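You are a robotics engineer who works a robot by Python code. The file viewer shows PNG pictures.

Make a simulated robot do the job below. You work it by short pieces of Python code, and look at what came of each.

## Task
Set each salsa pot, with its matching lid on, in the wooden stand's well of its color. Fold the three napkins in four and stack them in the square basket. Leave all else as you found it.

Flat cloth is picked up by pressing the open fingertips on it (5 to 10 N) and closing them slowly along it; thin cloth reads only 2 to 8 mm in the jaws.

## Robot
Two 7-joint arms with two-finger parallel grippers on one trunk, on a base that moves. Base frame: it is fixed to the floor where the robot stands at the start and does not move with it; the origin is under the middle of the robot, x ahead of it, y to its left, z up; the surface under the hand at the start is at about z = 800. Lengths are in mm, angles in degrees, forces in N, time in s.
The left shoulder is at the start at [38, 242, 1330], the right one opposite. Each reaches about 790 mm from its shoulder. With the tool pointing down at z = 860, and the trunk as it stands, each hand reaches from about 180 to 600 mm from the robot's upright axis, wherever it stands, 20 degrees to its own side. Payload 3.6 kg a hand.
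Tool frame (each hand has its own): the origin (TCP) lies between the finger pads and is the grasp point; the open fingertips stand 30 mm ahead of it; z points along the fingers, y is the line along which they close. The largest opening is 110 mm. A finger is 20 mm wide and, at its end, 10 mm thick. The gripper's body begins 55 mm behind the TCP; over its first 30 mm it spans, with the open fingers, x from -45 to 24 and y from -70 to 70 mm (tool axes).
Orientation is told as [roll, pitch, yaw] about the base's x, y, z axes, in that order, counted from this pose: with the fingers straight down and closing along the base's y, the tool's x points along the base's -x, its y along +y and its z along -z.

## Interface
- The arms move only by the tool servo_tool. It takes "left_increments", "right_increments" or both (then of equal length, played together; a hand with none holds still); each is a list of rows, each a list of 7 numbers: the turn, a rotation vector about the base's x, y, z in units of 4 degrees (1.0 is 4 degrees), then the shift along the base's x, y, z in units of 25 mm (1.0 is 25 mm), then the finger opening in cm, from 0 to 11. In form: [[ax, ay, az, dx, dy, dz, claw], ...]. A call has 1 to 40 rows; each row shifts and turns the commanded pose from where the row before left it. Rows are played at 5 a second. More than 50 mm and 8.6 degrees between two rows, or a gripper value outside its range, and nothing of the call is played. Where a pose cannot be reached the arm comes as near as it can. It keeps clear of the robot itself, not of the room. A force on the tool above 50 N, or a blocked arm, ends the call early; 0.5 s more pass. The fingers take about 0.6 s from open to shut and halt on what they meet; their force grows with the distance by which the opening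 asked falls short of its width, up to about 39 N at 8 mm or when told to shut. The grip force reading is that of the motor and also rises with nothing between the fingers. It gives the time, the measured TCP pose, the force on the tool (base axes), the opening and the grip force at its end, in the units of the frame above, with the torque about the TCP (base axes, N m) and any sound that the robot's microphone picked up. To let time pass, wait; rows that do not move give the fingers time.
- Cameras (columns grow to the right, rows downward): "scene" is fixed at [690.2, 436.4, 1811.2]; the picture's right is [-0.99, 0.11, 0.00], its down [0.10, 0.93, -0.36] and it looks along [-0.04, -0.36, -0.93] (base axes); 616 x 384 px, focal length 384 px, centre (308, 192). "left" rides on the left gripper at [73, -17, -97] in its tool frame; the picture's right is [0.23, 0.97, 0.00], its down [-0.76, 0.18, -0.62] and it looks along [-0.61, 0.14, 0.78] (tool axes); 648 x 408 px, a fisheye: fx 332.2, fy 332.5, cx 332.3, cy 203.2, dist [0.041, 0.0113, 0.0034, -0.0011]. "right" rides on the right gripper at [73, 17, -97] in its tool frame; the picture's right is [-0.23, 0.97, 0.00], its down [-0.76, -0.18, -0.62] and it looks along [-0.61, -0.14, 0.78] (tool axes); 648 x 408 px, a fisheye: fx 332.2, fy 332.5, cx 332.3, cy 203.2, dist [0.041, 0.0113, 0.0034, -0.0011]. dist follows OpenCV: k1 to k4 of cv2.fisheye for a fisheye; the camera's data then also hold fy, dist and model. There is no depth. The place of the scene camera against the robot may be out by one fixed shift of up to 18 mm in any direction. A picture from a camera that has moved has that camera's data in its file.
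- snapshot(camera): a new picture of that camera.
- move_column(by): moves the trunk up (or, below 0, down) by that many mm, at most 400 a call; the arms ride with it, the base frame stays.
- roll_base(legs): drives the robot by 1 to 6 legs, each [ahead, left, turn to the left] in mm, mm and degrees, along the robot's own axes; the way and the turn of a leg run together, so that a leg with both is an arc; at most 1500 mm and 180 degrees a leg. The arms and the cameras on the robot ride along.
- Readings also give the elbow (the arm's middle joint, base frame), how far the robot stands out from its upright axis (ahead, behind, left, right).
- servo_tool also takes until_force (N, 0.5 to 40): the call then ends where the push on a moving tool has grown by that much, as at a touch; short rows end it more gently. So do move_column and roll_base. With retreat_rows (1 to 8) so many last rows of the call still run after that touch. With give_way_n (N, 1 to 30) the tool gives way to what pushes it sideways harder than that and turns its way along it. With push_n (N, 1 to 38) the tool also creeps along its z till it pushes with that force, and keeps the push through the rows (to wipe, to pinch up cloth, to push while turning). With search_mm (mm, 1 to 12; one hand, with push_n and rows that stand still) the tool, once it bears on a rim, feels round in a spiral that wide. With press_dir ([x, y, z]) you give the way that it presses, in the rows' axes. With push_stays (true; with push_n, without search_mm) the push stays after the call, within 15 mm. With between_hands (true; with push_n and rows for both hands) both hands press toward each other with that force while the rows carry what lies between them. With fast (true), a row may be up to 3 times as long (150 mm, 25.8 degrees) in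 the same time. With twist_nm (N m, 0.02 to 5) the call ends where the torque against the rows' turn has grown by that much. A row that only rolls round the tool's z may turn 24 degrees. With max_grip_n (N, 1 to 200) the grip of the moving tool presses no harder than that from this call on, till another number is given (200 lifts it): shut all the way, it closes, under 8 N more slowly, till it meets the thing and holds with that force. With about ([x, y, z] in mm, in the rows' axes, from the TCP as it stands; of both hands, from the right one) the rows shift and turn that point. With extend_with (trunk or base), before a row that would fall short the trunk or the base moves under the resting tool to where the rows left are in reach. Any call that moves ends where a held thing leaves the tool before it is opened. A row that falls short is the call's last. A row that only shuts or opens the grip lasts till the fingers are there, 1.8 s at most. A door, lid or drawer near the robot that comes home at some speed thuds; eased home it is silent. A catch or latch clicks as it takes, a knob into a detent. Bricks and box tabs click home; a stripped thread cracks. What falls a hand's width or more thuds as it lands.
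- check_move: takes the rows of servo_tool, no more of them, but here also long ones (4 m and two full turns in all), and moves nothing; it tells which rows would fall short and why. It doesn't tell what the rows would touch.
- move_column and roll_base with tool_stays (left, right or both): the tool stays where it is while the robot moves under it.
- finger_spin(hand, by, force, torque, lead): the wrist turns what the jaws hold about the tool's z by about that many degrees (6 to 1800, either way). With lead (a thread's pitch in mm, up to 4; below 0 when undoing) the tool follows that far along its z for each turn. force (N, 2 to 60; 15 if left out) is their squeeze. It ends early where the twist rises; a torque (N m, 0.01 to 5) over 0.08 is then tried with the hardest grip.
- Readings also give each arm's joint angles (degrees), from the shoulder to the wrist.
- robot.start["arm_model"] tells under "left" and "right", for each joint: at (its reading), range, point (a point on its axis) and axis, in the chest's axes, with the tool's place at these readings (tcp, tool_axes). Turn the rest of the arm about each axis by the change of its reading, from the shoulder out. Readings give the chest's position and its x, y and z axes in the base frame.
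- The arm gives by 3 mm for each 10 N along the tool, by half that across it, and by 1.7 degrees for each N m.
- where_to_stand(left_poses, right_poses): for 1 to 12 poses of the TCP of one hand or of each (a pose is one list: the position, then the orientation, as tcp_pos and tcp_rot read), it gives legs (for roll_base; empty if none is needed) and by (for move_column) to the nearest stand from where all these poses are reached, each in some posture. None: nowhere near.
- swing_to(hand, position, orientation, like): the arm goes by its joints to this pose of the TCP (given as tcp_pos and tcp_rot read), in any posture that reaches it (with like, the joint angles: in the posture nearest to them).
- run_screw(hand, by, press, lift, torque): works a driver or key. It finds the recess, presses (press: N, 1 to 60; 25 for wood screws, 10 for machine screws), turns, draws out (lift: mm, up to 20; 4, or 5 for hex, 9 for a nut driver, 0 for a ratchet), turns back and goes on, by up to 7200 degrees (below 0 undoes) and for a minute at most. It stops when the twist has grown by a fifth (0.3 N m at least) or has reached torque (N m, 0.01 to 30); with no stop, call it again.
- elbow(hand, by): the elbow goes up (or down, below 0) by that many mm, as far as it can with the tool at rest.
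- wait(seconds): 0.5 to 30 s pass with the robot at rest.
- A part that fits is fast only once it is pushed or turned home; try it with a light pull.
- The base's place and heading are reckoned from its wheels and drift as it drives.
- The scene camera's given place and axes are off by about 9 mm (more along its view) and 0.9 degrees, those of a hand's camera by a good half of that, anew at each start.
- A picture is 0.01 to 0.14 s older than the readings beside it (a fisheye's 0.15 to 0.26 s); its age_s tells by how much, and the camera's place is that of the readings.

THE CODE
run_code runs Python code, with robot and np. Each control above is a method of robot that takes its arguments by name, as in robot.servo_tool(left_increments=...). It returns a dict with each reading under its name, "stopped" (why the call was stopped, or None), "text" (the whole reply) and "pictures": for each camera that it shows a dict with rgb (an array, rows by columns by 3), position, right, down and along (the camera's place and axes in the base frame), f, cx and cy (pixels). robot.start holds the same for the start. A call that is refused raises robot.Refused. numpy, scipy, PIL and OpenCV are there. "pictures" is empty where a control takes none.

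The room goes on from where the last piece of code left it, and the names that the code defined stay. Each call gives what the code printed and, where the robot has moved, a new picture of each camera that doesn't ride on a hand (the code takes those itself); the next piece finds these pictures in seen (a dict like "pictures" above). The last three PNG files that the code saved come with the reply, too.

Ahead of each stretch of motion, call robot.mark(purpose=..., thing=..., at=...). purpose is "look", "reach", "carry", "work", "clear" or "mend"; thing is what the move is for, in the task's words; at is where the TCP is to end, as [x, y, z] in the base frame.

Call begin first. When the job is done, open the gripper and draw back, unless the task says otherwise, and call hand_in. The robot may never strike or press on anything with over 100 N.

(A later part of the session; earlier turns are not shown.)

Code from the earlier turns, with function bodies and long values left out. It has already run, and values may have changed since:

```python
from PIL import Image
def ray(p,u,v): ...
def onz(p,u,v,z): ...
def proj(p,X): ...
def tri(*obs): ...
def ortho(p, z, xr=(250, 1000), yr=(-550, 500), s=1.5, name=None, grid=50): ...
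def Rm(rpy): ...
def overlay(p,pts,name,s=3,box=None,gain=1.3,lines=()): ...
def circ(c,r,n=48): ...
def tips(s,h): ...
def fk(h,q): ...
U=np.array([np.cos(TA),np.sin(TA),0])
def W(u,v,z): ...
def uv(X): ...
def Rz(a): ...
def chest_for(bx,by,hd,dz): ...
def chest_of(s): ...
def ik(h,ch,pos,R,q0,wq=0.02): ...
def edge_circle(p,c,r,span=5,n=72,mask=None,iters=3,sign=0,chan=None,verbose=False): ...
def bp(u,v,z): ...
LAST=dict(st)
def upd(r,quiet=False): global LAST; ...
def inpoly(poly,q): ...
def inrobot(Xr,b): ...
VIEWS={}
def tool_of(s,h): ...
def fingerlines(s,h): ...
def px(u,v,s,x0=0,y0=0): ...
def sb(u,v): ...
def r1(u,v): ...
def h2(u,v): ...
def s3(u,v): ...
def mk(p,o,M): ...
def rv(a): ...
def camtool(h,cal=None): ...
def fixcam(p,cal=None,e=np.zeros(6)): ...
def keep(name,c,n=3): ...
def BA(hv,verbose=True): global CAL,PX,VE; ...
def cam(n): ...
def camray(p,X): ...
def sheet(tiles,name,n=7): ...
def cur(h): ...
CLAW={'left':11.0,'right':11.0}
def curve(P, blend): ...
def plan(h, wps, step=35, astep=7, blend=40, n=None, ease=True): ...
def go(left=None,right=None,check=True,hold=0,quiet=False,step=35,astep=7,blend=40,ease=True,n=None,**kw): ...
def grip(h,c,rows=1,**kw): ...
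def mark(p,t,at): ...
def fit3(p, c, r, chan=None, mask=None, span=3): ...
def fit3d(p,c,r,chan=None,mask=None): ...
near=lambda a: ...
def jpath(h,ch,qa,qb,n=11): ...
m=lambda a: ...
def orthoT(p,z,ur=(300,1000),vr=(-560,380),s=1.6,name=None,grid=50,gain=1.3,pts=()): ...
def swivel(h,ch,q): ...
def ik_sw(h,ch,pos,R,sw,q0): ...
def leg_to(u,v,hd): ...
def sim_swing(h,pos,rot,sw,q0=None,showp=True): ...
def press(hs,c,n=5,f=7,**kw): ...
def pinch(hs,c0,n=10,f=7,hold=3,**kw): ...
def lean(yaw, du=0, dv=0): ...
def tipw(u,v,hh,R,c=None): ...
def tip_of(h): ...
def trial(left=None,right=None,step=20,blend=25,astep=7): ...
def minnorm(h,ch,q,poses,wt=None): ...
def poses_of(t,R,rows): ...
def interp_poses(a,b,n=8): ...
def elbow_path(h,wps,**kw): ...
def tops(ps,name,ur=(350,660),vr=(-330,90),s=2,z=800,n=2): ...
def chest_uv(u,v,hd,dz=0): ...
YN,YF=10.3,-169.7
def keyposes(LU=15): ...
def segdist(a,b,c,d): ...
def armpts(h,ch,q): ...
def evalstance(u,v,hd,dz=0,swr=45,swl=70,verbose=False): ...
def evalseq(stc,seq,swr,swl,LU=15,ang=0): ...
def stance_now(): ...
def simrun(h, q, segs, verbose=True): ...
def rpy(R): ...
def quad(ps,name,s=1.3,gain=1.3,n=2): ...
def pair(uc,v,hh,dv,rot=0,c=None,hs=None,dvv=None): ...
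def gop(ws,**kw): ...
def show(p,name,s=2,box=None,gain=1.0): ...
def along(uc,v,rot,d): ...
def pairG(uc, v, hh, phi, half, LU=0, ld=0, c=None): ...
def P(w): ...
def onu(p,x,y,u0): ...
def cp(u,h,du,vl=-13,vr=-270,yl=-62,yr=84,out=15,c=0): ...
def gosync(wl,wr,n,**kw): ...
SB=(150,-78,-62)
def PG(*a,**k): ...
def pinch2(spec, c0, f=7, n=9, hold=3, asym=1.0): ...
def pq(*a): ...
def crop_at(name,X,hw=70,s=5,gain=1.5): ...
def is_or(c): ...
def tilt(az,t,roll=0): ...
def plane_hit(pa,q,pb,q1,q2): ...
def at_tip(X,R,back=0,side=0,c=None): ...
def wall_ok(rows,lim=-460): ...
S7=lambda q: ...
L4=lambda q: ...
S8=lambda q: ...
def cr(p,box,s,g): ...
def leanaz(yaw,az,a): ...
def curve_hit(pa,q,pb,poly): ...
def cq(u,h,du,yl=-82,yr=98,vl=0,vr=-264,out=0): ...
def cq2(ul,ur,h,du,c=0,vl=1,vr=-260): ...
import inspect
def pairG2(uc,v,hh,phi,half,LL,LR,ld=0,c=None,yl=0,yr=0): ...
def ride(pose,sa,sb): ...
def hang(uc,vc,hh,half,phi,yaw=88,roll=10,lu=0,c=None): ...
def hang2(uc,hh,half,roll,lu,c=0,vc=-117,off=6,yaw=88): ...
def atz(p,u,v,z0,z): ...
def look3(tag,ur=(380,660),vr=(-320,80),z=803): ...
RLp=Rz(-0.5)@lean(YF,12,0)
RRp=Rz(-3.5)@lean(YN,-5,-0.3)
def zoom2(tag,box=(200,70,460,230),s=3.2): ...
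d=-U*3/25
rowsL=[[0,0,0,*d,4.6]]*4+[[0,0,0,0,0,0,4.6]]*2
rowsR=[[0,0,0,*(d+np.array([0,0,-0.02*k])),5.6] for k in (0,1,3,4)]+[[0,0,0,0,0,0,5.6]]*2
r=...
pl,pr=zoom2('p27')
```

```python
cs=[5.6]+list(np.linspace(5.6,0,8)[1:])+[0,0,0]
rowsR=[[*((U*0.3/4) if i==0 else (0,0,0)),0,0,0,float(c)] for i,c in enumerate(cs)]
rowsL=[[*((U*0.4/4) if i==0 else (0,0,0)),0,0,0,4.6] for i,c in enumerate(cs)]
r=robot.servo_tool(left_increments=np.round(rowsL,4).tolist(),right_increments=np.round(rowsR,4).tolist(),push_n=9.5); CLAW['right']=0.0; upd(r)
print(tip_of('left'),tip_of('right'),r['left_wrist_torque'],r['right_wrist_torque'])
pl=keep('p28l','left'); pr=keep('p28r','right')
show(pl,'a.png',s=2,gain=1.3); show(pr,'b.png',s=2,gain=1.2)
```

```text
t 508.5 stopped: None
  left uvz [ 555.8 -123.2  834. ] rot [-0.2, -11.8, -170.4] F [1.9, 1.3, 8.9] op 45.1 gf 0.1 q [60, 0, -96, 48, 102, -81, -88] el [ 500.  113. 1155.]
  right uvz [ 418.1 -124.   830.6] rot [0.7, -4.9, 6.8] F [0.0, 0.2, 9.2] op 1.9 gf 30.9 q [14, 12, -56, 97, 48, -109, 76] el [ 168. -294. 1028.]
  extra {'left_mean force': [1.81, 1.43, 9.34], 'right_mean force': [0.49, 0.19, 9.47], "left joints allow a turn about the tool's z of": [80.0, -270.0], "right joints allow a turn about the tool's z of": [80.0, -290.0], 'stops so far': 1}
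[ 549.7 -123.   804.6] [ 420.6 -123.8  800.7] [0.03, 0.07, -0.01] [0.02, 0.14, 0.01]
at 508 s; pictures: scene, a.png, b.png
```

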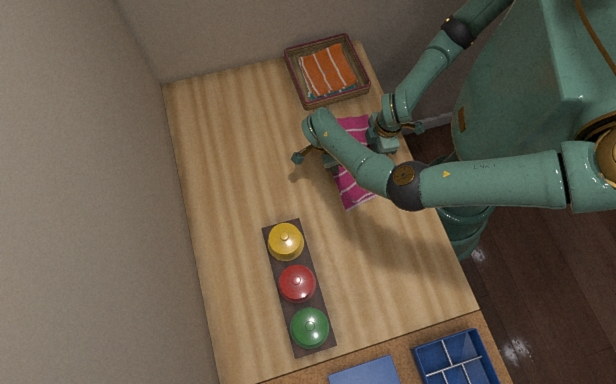

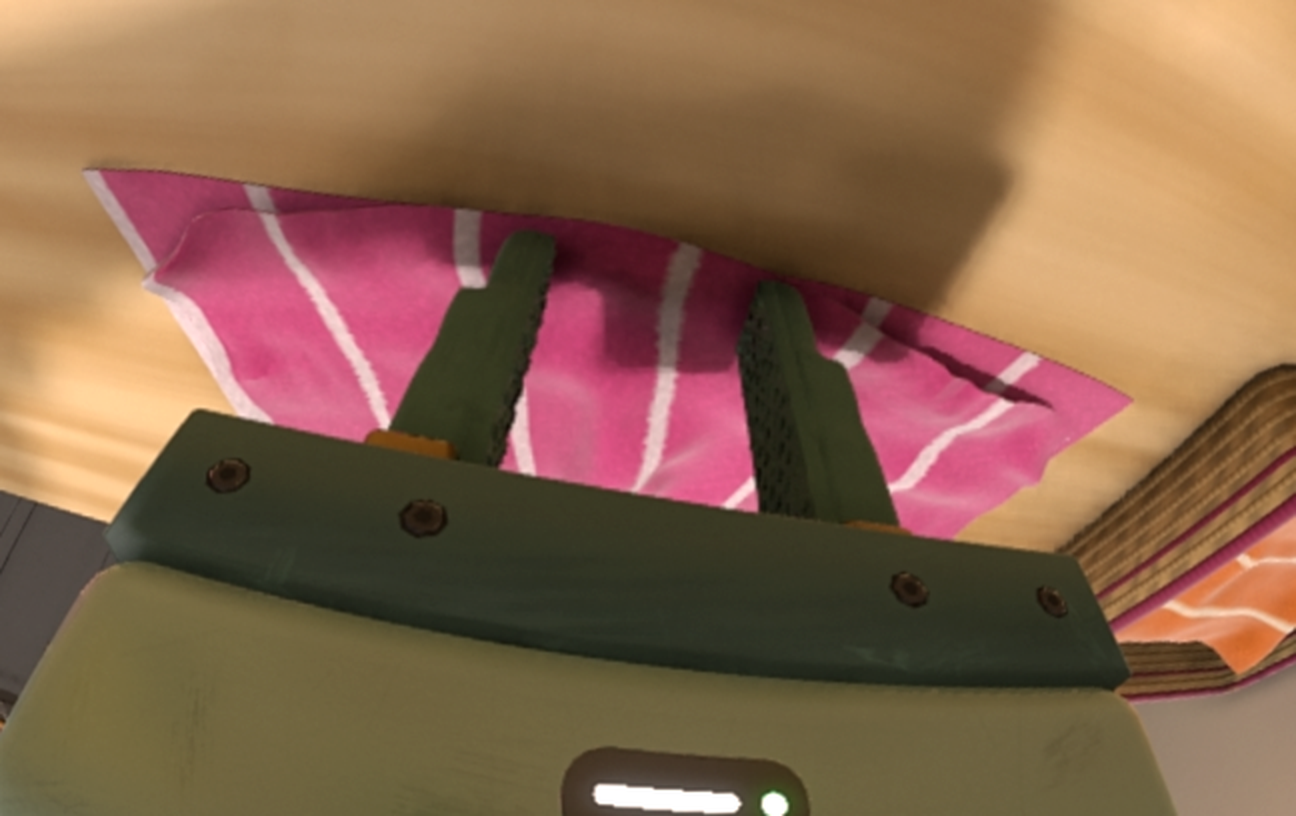

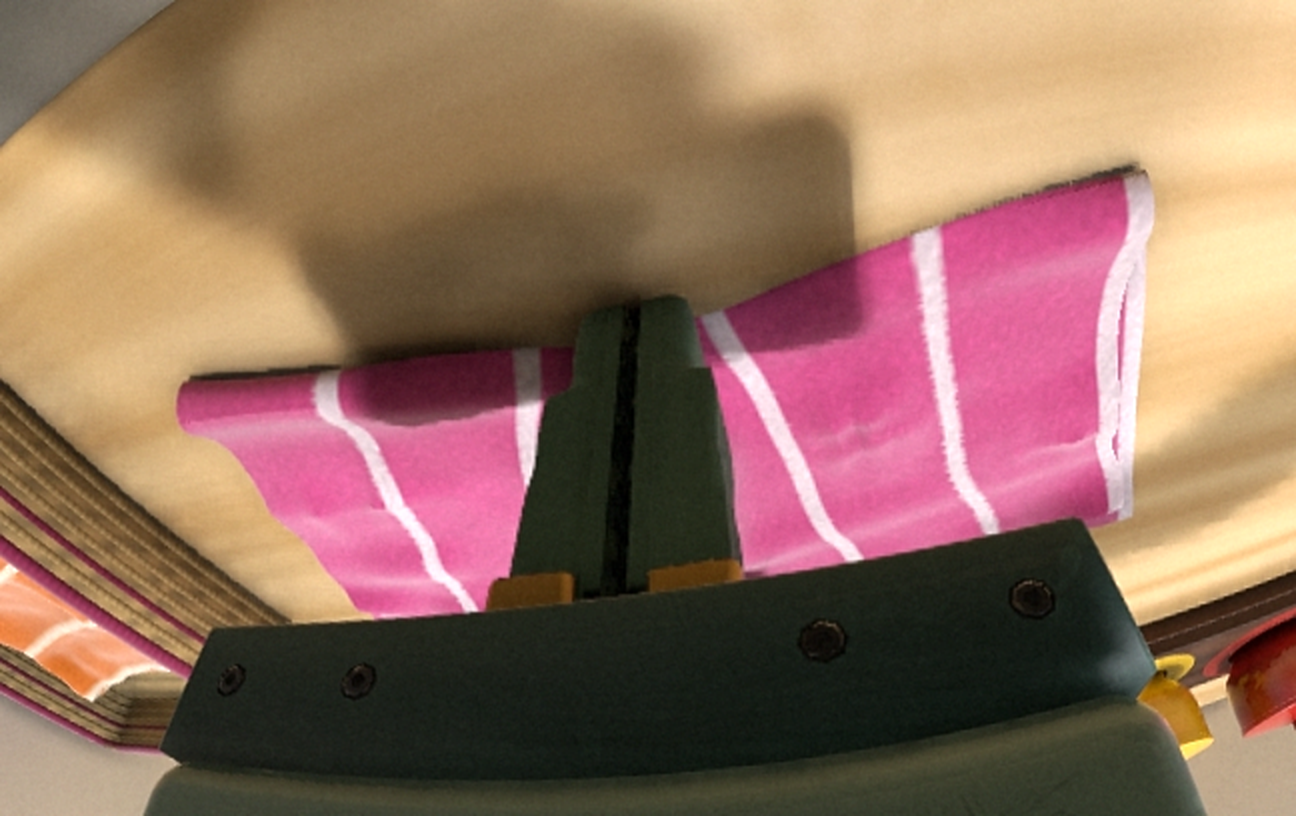

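```python
go(right=[tipw(422,-124,17,RRp,0.0)],n=2)
r=robot.servo_tool(left_increments=[[0,0,0,0,0,0,c] for c in (4.6,4.2,3.8,3.4,3.0,3.0)],push_n=9.5); CLAW['left']=3.0; upd(r); print(r['left_wrist_torque'])
pl=keep('p29l','left'); show(pl,'a.png',s=5,box=(210,70,470,230),gain=1.6)
```

```text
t 509.3 stopped: None
  left uvz [ 555.9 -123.2  834. ] rot [-0.2, -11.8, -170.4] F [0.9, 1.6, 9.2] op 45.1 gf 0.0 q [60, 0, -96, 48, 102, -81, -88] el [ 500.  113. 1155.]
  right uvz [ 418.2 -123.8  843.6] rot [-0.1, -5.1, 7.0] F [0.7, 0.2, 0.5] op 1.9 gf 30.9 q [14, 11, -55, 100, 50, -114, 78] el [ 167. -291. 1028.]
  extra {"right joints allow a turn about the tool's z of": [70.0, -290.0], 'stops so far': 1}
t 510.8 stopped: None
  left uvz [ 555.6 -122.9  834.1] rot [-0.1, -11.5, -170.5] F [1.0, -0.1, 9.3] op 29.1 gf 0.9 q [60, 0, -96, 49, 102, -81, -88] el [ 501.  115. 1155.]
  right uvz [ 418.3 -124.2  843.4] rot [0.1, -5.0, 6.9] F [0.7, 0.0, 0.6] op 1.9 gf 30.6 q [14, 11, -55, 100, 50, -113, 77] el [ 167. -291. 1028.]
  extra {'left_mean force': [1.1, 0.78, 9.56], 'right_mean force': [0.76, -0.04, 0.58], "left joints allow a turn about the tool's z of": [80.0, -270.0], 'stops so far': 1}
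[0.02, 0.1, -0.02]
at 511 s; pictures: scene, a.png
```

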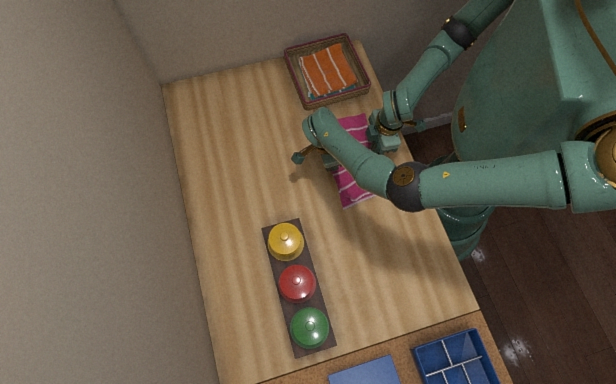

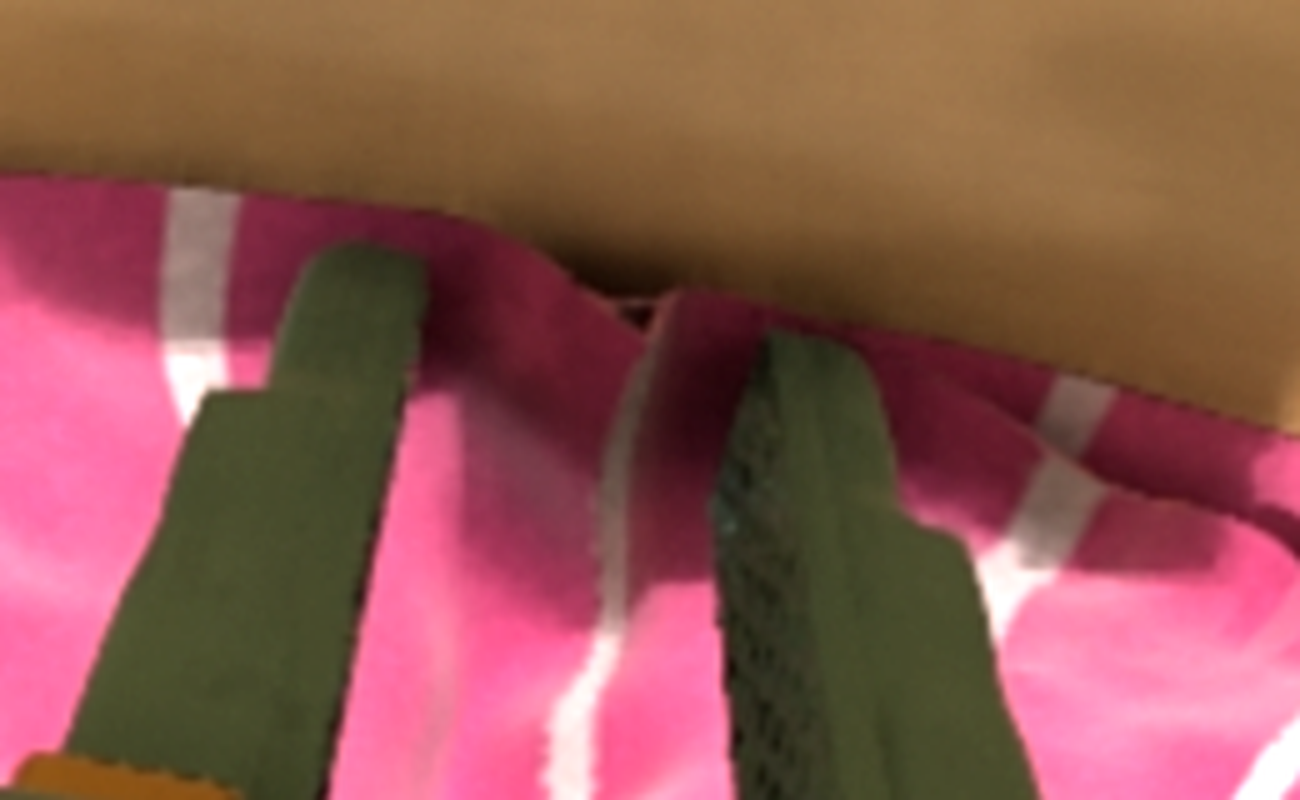

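```python
pinch(['left'],3.0,n=5,f=9.5,hold=3)
print(tip_of('left'),tip_of('right'))
pl=keep('p30l','left'); show(pl,'a.png',s=5,box=(210,70,470,230),gain=1.6)
if LAST['left_opening']>1.2:
    a=pairG2(486,-123.5,25,0.4,64,12,6,0,0,yl=-0.5,yr=-3)
    b=pairG2(485,-126,65,0.8,64,12,9,0,0,yl=0,yr=-1.5)
    mark('carry','pink napkin',b['right'][0])
    gosync([a['left'],b['left']],[a['right'],b['right']],6)
    print(tip_of('left'),tip_of('right'))
    pl=keep('p31l','left'); pr=keep('p31r','right')
    show(pl,'b.png',s=2,gain=1.3); show(pr,'c.png',s=2,gain=1.2)
```

```text
t 513.4 stopped: None
  left uvz [ 555.4 -123.3  834.1] rot [-0.2, -11.4, -170.1] F [1.5, -0.3, 8.9] op 8.0 gf 34.4 q [60, 0, -96, 49, 102, -81, -87] el [ 501.  114. 1155.]
  right uvz [ 418.5 -124.1  843.4] rot [0.1, -5.0, 6.9] F [0.7, -0.1, 0.6] op 1.9 gf 31.2 q [14, 11, -55, 100, 50, -113, 77] el [ 167. -291. 1028.]
  extra {'left_mean force': [1.47, 0.06, 9.25], 'right_mean force': [0.74, -0.05, 0.57], "left joints allow a turn about the tool's z of": [80.0, -270.0], 'stops so far': 1}
[ 549.5 -123.1  804.7] [ 421.1 -124.2  813.5]
t 515.1 stopped: None
  left uvz [ 554.9 -124.1  890.2] rot [-0.3, -12.2, -169.2] F [1.0, 0.3, 0.1] op 8.0 gf 34.1 q [65, 6, -95, 62, 106, -87, -77] el [ 526.  136. 1181.]
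  right uvz [ 417.4 -127.2  894.7] rot [-0.1, -8.7, 9.7] F [1.0, 0.2, 0.5] op 1.9 gf 31.2 q [13, 12, -53, 111, 54, -124, 80] el [ 159. -293. 1027.]
  extra {"left joints allow a turn about the tool's z of": [90.0, -270.0], "right joints allow a turn about the tool's z of": [70.0, -300.0], 'stops so far': 1}
[ 548.5 -124.   860.9] [ 421.9 -127.3  865. ]
at 515 s; pictures: scene, a.png, b.png, c.png
```

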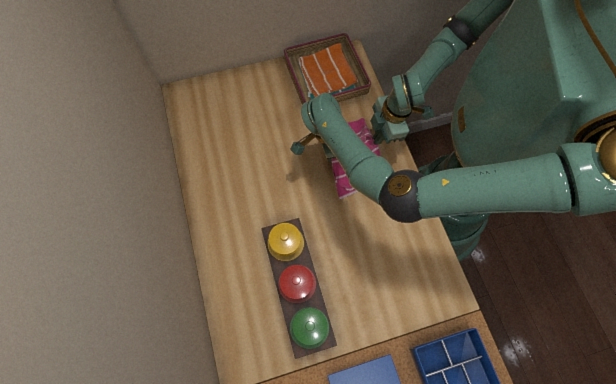

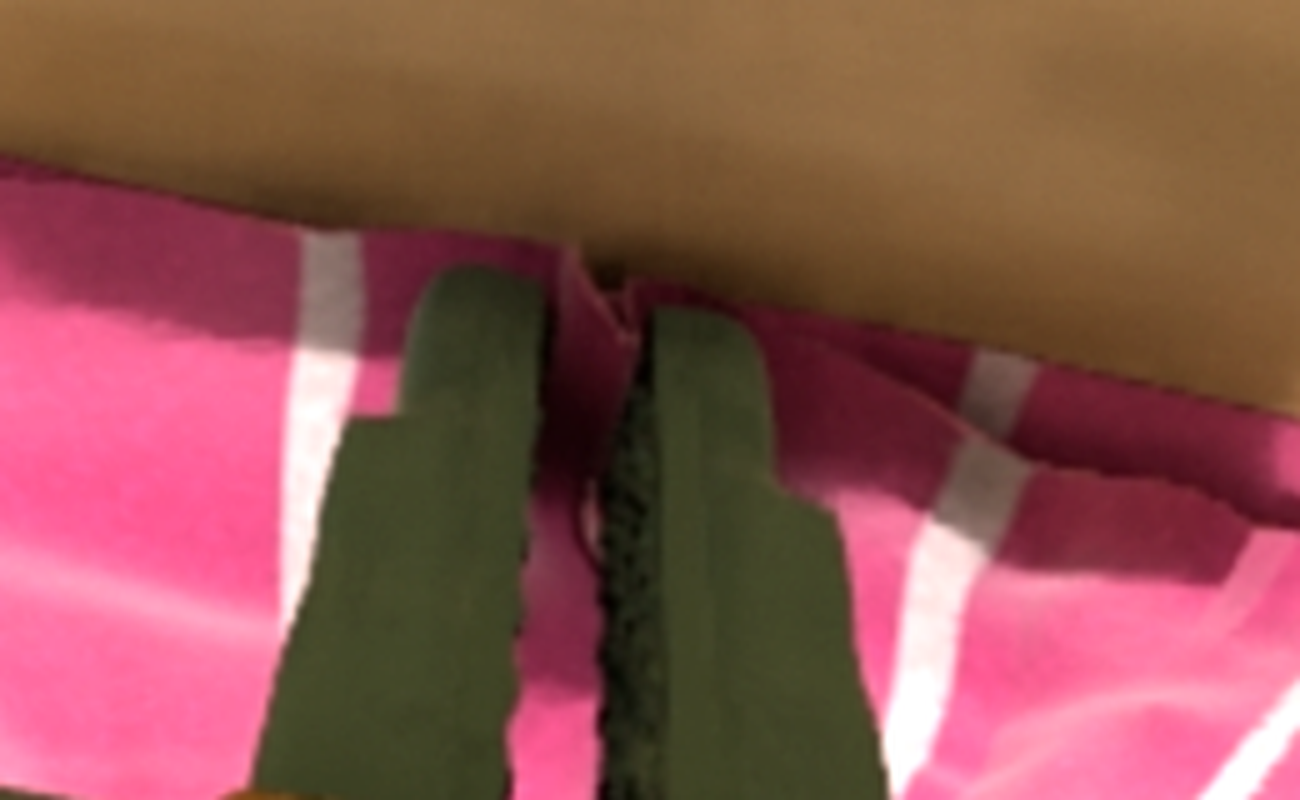

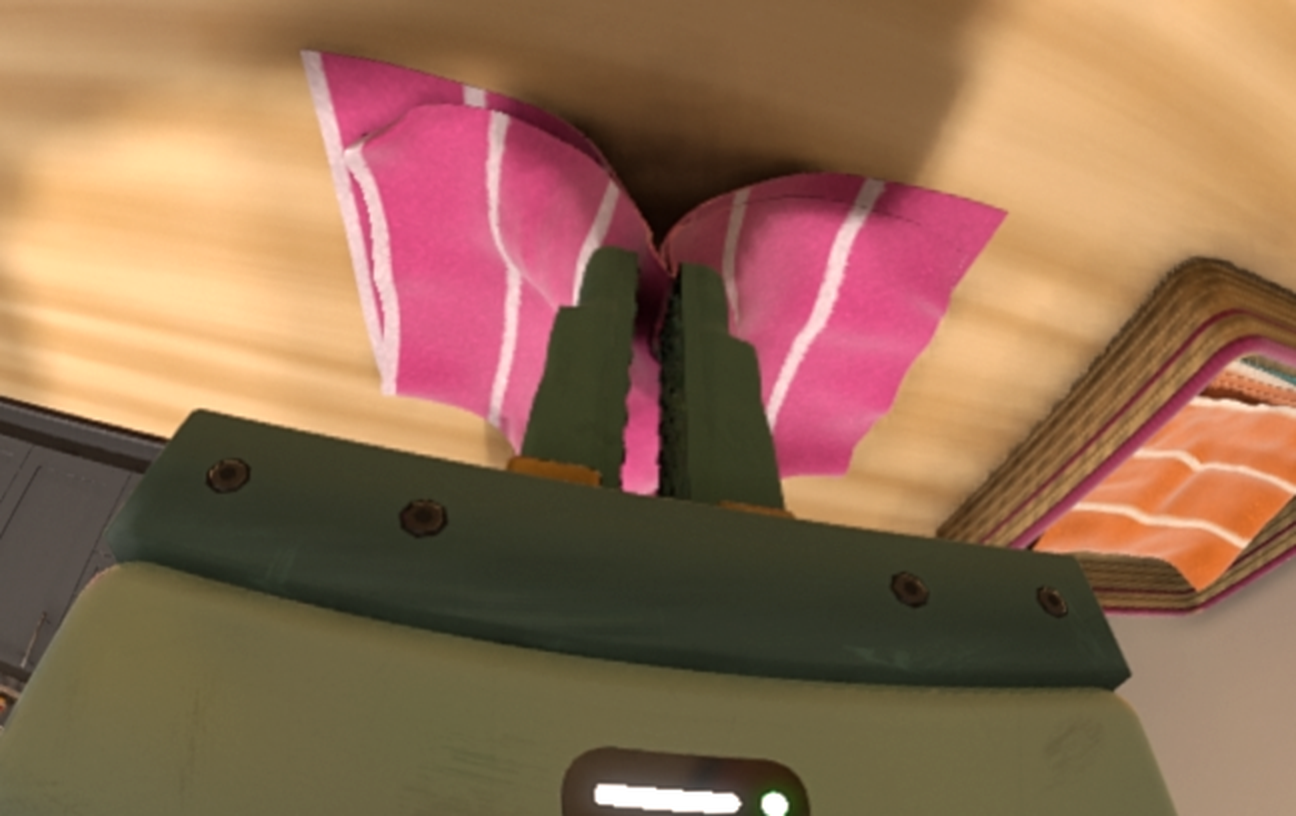

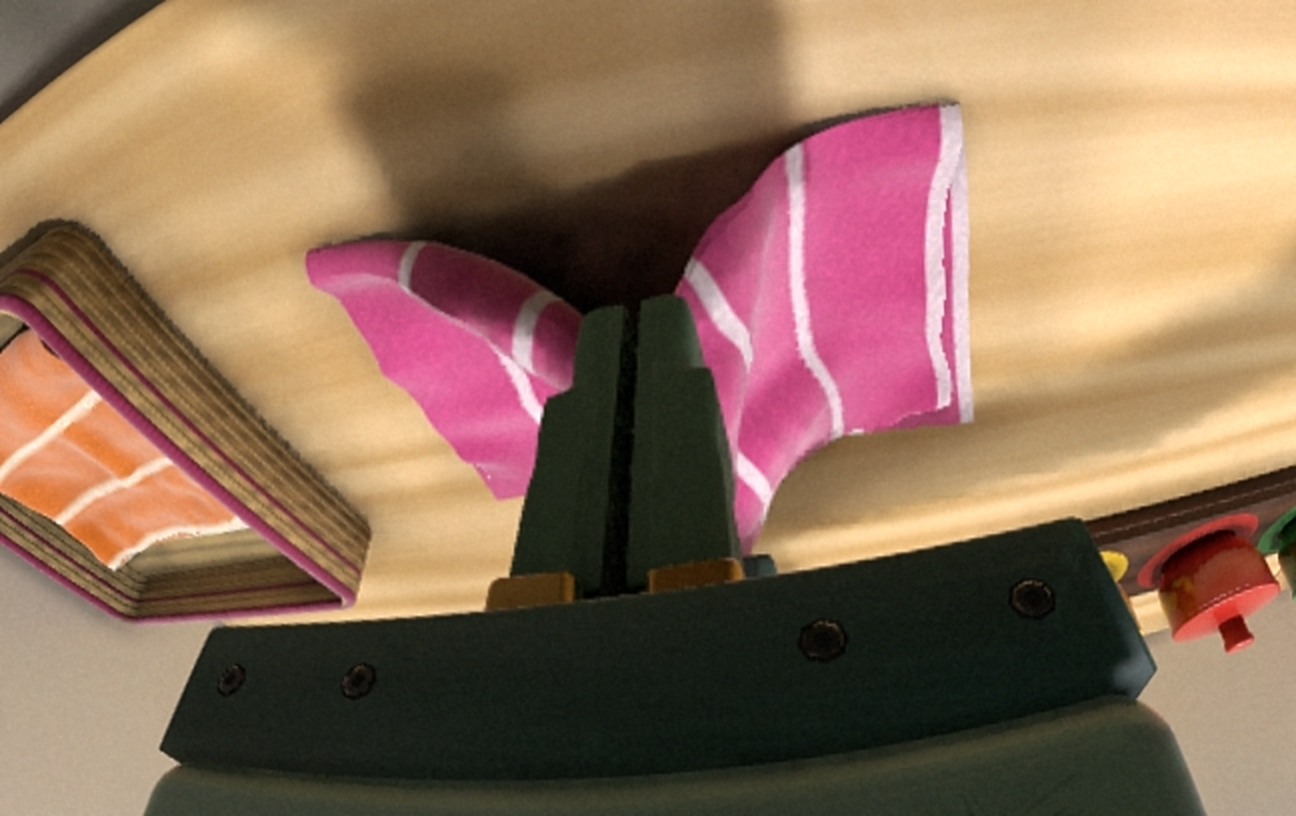

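```python
a=pairG2(484,-142,148,1.2,64.7,12,11,0,0); b=pairG2(473,-204,188,1.8,65,12,12,0,0)
s0=tuple(stance_now()); print(s0)
for h in('right','left'):
    simrun(h,np.array(LAST[h+'_joint angles']),[(s0,cur(h)),(s0,P(a[h])),(s0,P(b[h])),(tuple((np.array(s0)+SB)/2),P(b[h])),(SB,P(b[h]))])
gosync([a['left'],b['left']],[a['right'],b['right']],10)
print(tip_of('left'),tip_of('right'))
pl=keep('p32l','left'); pr=keep('p32r','right'); ps=keep('p32s','scene')
show(pl,'a.png',s=2,gain=1.3); show(pr,'b.png',s=2,gain=1.2); show(ps,'c.png',s=5,box=(250,10,450,200),gain=1.3)
```

```text
(np.float64(150.52258627883498), np.float64(6.694103370181888), np.float64(-19.1))
  right [ 414. -143.  977.] err 0 margin 10 min elv -294 [  10    7  -44  125   71 -154   92] [ 158. -270. 1023.]
  right [ 402. -206. 1017.] err 3 margin 0 min elv -353 [  17   21  -41  135   98 -164  108] [ 167. -353. 1046.]
  right [ 402. -206. 1017.] err 0 margin 0 min elv -348 [  23   -2  -54  117   87 -162   92] [ 138. -296. 1044.]
  right [ 402. -206. 1017.] err 0 margin 4 min elv -288 [  25  -18  -69  101   73 -147   73] [ 116. -274. 1066.]
  left [ 555. -141.  977.] err 0 margin 30 min elv 138 [ 74   8 -94  73 115 -95 -66] [ 550.  139. 1228.]
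  left [ 544. -202. 1017.] err 0 margin 20 min elv 80 [ 78  -3 -93  62 120 -99 -64] [ 533.   80. 1251.]
  left [ 544. -202. 1017.] err 0 margin 27 min elv 77 [ 79  36 -95 101 115 -91 -47] [ 639.   77. 1262.]
  left [ 544. -202. 1017.] err 0 margin 15 min elv 54 [ 74  76 -96 129 104 -81 -41] [ 688.   54. 1293.]
t 517.6 stopped: None
  left uvz [ 544.3 -201.8 1017.8] rot [0.3, -12.4, -167.8] F [0.9, 0.7, -0.1] op 8.0 gf 34.3 q [79, -4, -93, 61, 121, -99, -64] el [ 532.   81. 1252.]
  right uvz [ 400.7 -206.  1017. ] rot [-0.1, -12.2, 11.9] F [1.1, 0.5, 0.5] op 1.9 gf 30.4 q [23, 27, -47, 135, 93, -152, 105] el [ 177. -384. 1065.]
  extra {"left joints allow a turn about the tool's z of": [110.0, -260.0], "right joints allow a turn about the tool's z of": [60.0, -280.0], 'stops so far': 1}
[ 537.9 -202.1  988.5] [ 407.1 -205.8  987.7]
at 520 s; pictures: scene, a.png, b.png, c.png
```

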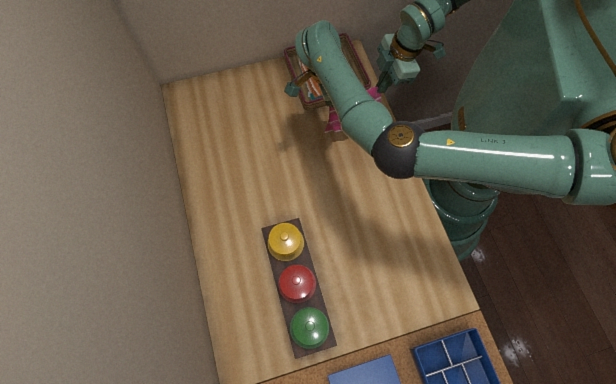

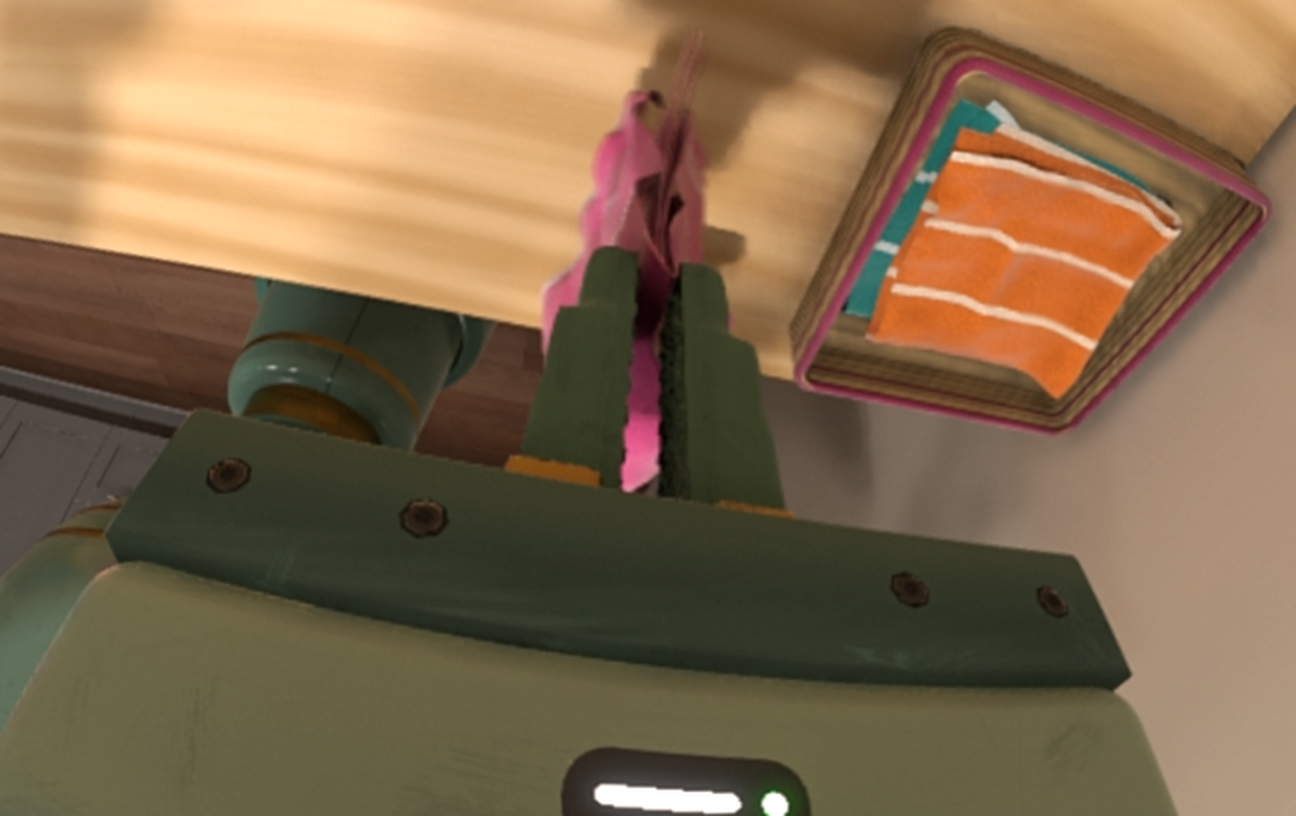

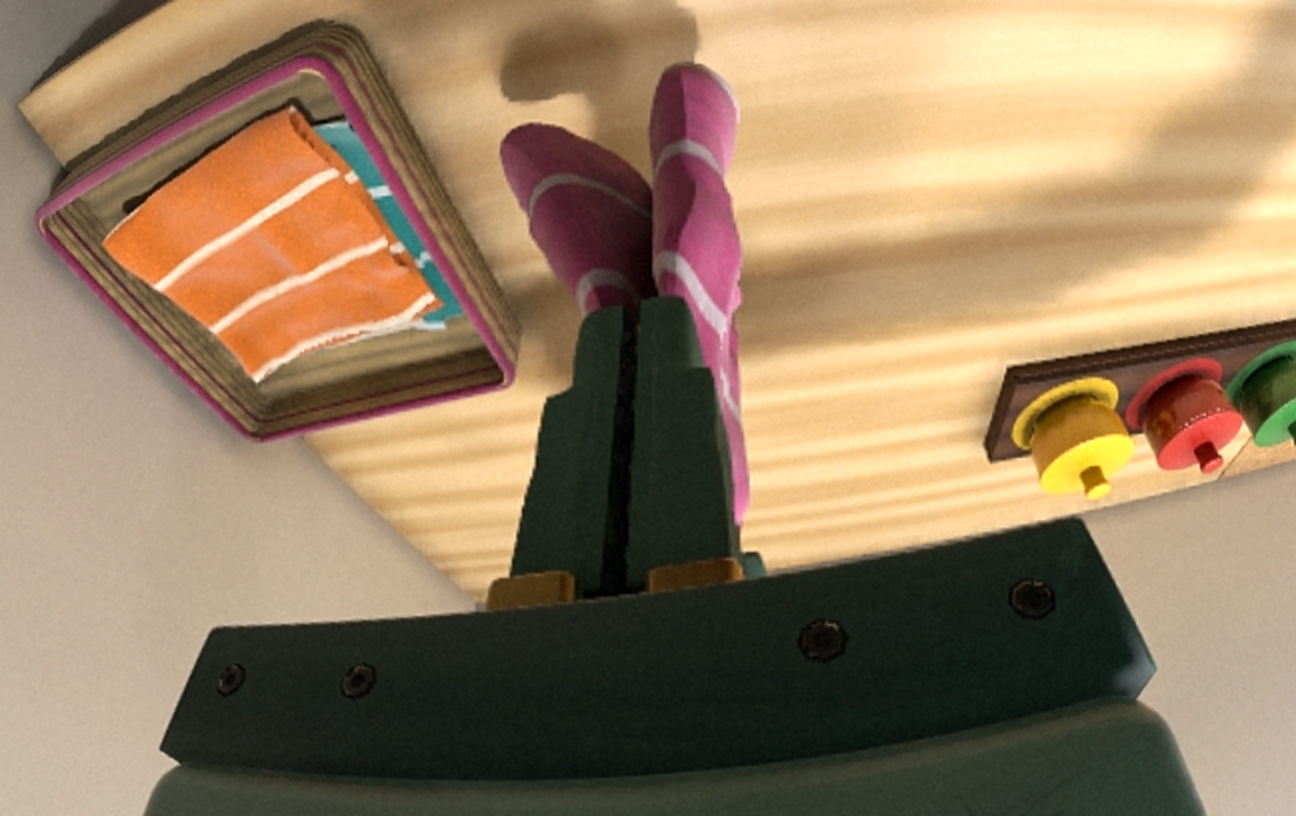

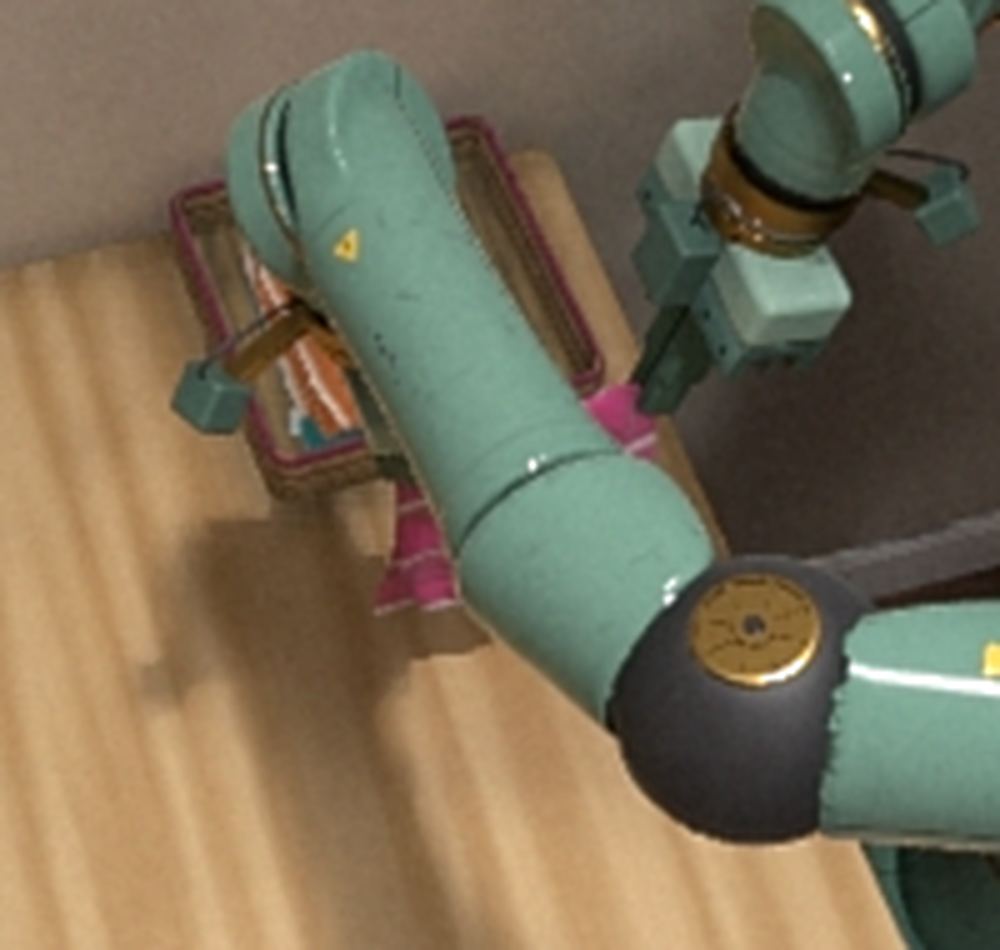

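```python
mark('carry','pink napkin',pairG(470,-472,48,1.8,66.5,12,-19,0)['right'][0])
r=robot.roll_base(legs=[leg_to(*SB)],tool_stays='both'); upd(r)
print(stance_now(),tip_of('left'),tip_of('right'))
pl=keep('p33l','left'); pr=keep('p33r','right'); ps=keep('p33s','scene')
tops([pl,pr,VIEWS['o10l'],VIEWS['o10r']],'a.png',ur=(330,620),vr=(-560,-160),s=2,z=842,n=2)
show(pl,'b.png',s=5,box=(230,0,430,200),gain=1.4); show(pr,'c.png',s=5,box=(220,0,420,200),gain=1.3)
```

```text
t 524.6 stopped: None
  left uvz [ 543.  -203.6 1017.3] rot [0.1, -12.3, -168.1] F [0.7, -0.5, 0.4] op 8.0 gf 34.2 q [77, 55, -95, 116, 110, -86, -41] el [ 674.   63. 1271.]
  right uvz [ 399.6 -206.8 1016.8] rot [0.0, -12.2, 11.9] F [1.1, -0.2, 0.7] op 1.9 gf 31.1 q [30, -7, -65, 110, 82, -150, 85] el [ 129. -313. 1061.]
  extra {'stops so far': 1, 'cut short': 'leg 1'}
[154.1 -56.  -51.7] [ 536.6 -203.8  988. ] [ 405.9 -206.6  987.5]
at 525 s; pictures: scene, a.png, b.png, c.png
```

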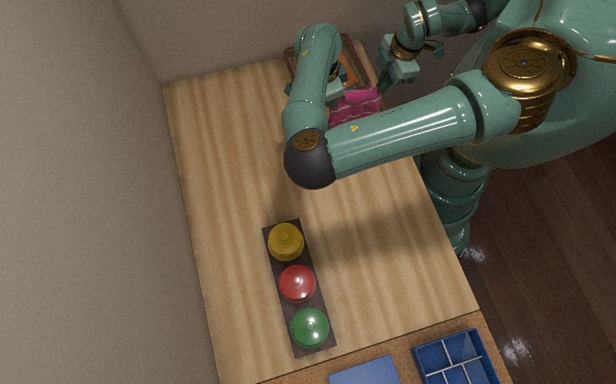

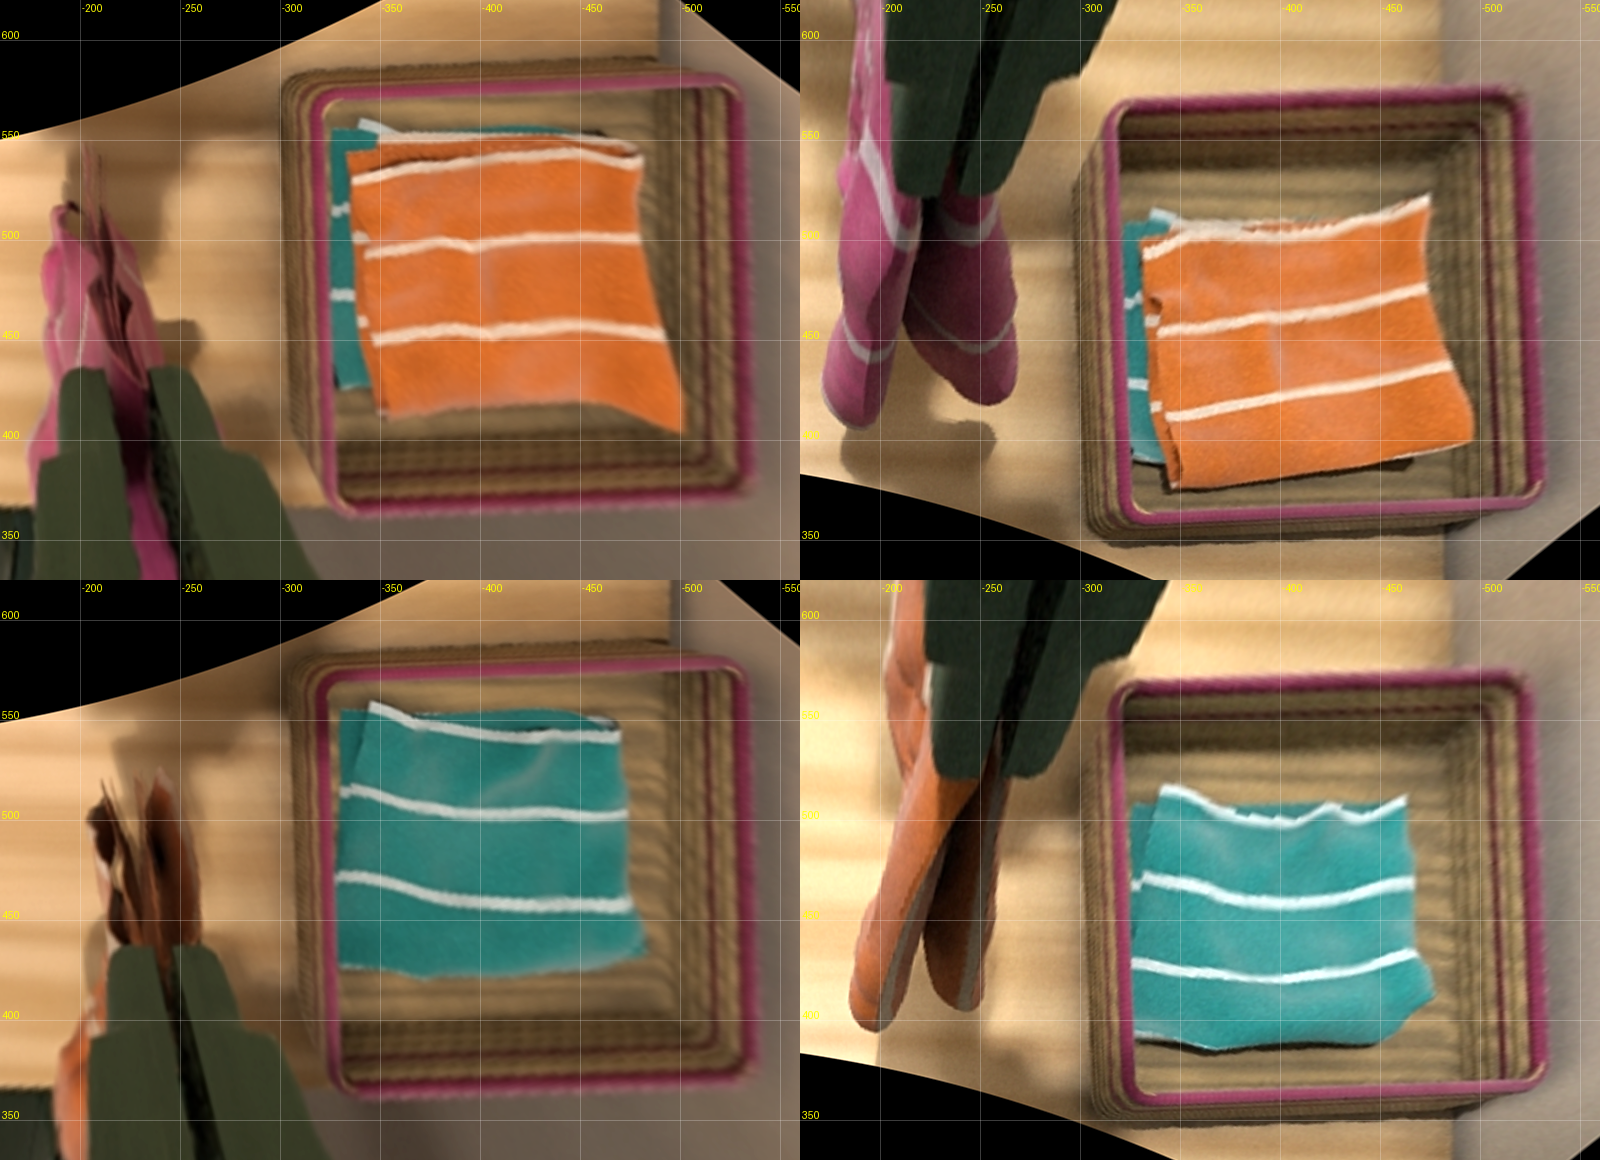

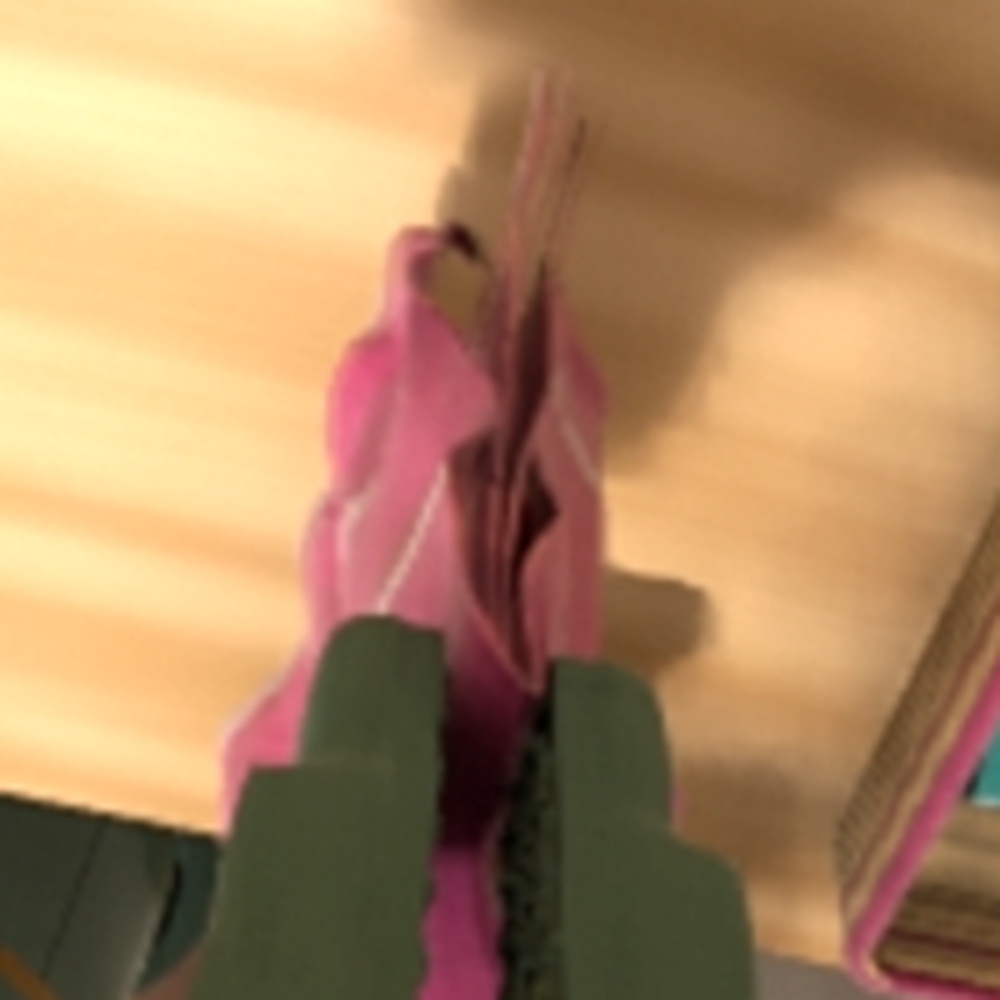

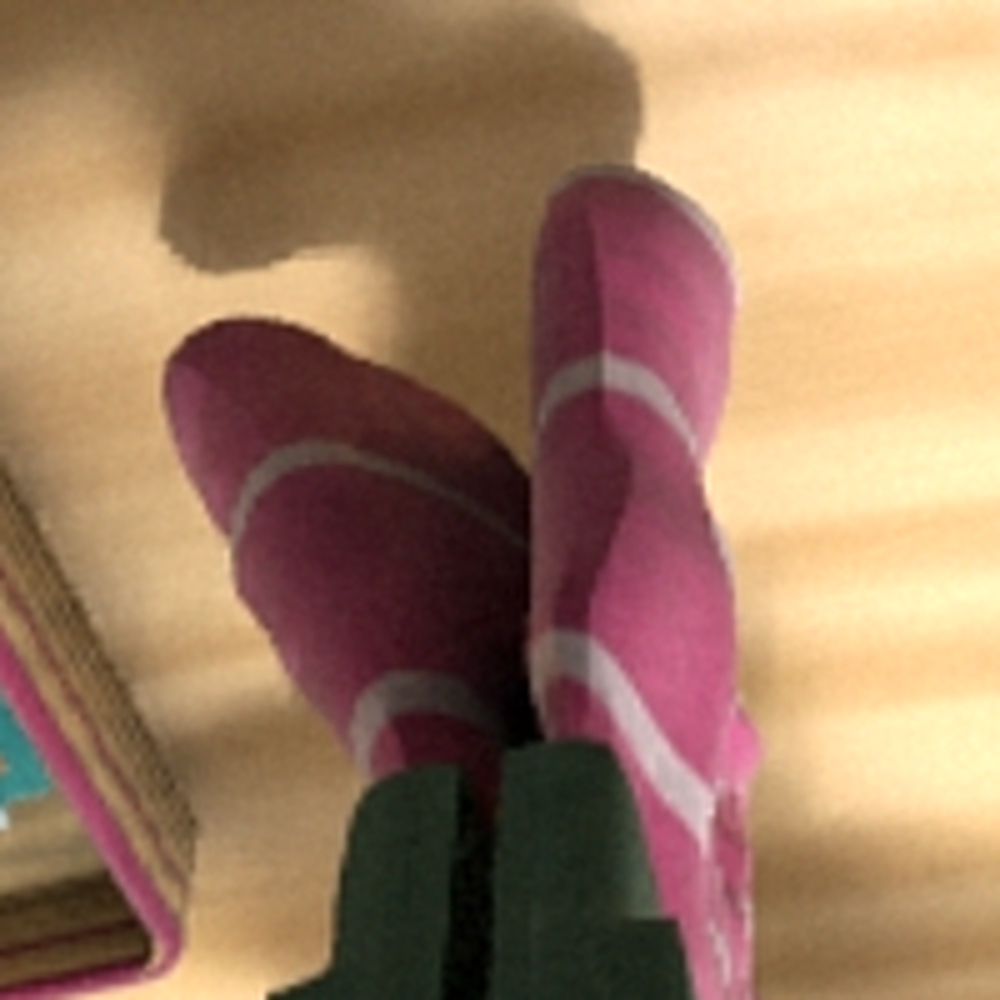

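```python
print(r['text'][:1500])
s0=tuple(stance_now())
lay=[(-232,160,0),(-293,150,0),(-378,118,6),(-436,86,14),(-462,62,18),(-470,48,19),(-486,44,21)]
WP=[pairG(470,v,h,1.8,68,12,-l,0) for v,h,l in lay]
for h in('right','left'):
    simrun(h,np.array(LAST[h+'_joint angles']),[(s0,cur(h))]+[(s0,P(w[h])) for w in WP])
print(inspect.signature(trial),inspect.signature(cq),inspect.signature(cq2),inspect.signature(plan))
print(robot.check_move(left_increments=plan('left',[w['left'] for w in WP],n=30).tolist() if hasattr(plan('left',[w['left'] for w in WP],n=30),'tolist') else plan('left',[w['left'] for w in WP],n=30))['text'][:600])
print(robot.check_move(right_increments=np.array(plan('right',[w['right'] for w in WP],n=30)).tolist())['text'][:600])
```

```text
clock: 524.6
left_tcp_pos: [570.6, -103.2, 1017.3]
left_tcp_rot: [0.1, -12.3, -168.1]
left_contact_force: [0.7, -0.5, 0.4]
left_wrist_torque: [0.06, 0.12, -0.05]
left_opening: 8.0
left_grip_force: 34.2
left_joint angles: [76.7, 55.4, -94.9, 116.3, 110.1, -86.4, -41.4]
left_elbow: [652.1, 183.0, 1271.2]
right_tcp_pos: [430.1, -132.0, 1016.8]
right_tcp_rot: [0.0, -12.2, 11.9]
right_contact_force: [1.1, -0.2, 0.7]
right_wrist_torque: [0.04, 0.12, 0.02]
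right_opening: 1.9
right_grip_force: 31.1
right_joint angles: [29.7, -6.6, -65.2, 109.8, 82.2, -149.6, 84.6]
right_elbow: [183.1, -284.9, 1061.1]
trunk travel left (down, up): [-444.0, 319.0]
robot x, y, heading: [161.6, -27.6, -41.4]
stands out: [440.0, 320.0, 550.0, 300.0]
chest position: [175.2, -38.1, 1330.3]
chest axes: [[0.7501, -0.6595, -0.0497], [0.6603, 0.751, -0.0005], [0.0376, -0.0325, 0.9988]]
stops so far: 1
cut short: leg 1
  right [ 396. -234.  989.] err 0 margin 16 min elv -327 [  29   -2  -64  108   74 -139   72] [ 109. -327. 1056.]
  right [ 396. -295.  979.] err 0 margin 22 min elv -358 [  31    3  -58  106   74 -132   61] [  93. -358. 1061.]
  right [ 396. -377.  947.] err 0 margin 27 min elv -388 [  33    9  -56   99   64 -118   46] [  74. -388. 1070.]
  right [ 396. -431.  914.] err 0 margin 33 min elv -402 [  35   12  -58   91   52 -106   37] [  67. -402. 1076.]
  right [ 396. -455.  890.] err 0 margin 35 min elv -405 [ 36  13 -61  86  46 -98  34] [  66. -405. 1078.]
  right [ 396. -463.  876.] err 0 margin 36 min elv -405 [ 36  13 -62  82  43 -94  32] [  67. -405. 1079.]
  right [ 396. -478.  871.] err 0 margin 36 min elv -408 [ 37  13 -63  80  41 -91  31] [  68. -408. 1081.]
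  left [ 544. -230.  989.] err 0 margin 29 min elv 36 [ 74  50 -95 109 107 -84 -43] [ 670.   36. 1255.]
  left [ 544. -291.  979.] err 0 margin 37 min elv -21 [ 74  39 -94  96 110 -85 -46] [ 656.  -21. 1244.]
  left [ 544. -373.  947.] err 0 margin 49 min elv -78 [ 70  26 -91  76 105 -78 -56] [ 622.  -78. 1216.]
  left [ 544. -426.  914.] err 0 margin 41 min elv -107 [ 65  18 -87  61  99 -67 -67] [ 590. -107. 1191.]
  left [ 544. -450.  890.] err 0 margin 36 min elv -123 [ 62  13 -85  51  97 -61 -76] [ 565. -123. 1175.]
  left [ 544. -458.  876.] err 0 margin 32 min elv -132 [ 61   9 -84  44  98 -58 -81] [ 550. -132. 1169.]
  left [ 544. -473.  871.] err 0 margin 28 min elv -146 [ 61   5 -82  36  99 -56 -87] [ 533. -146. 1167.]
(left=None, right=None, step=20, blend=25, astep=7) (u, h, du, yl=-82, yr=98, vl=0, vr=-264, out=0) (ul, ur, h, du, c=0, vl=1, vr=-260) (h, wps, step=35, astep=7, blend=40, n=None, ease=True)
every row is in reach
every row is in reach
at 525 s; pictures: scene
```

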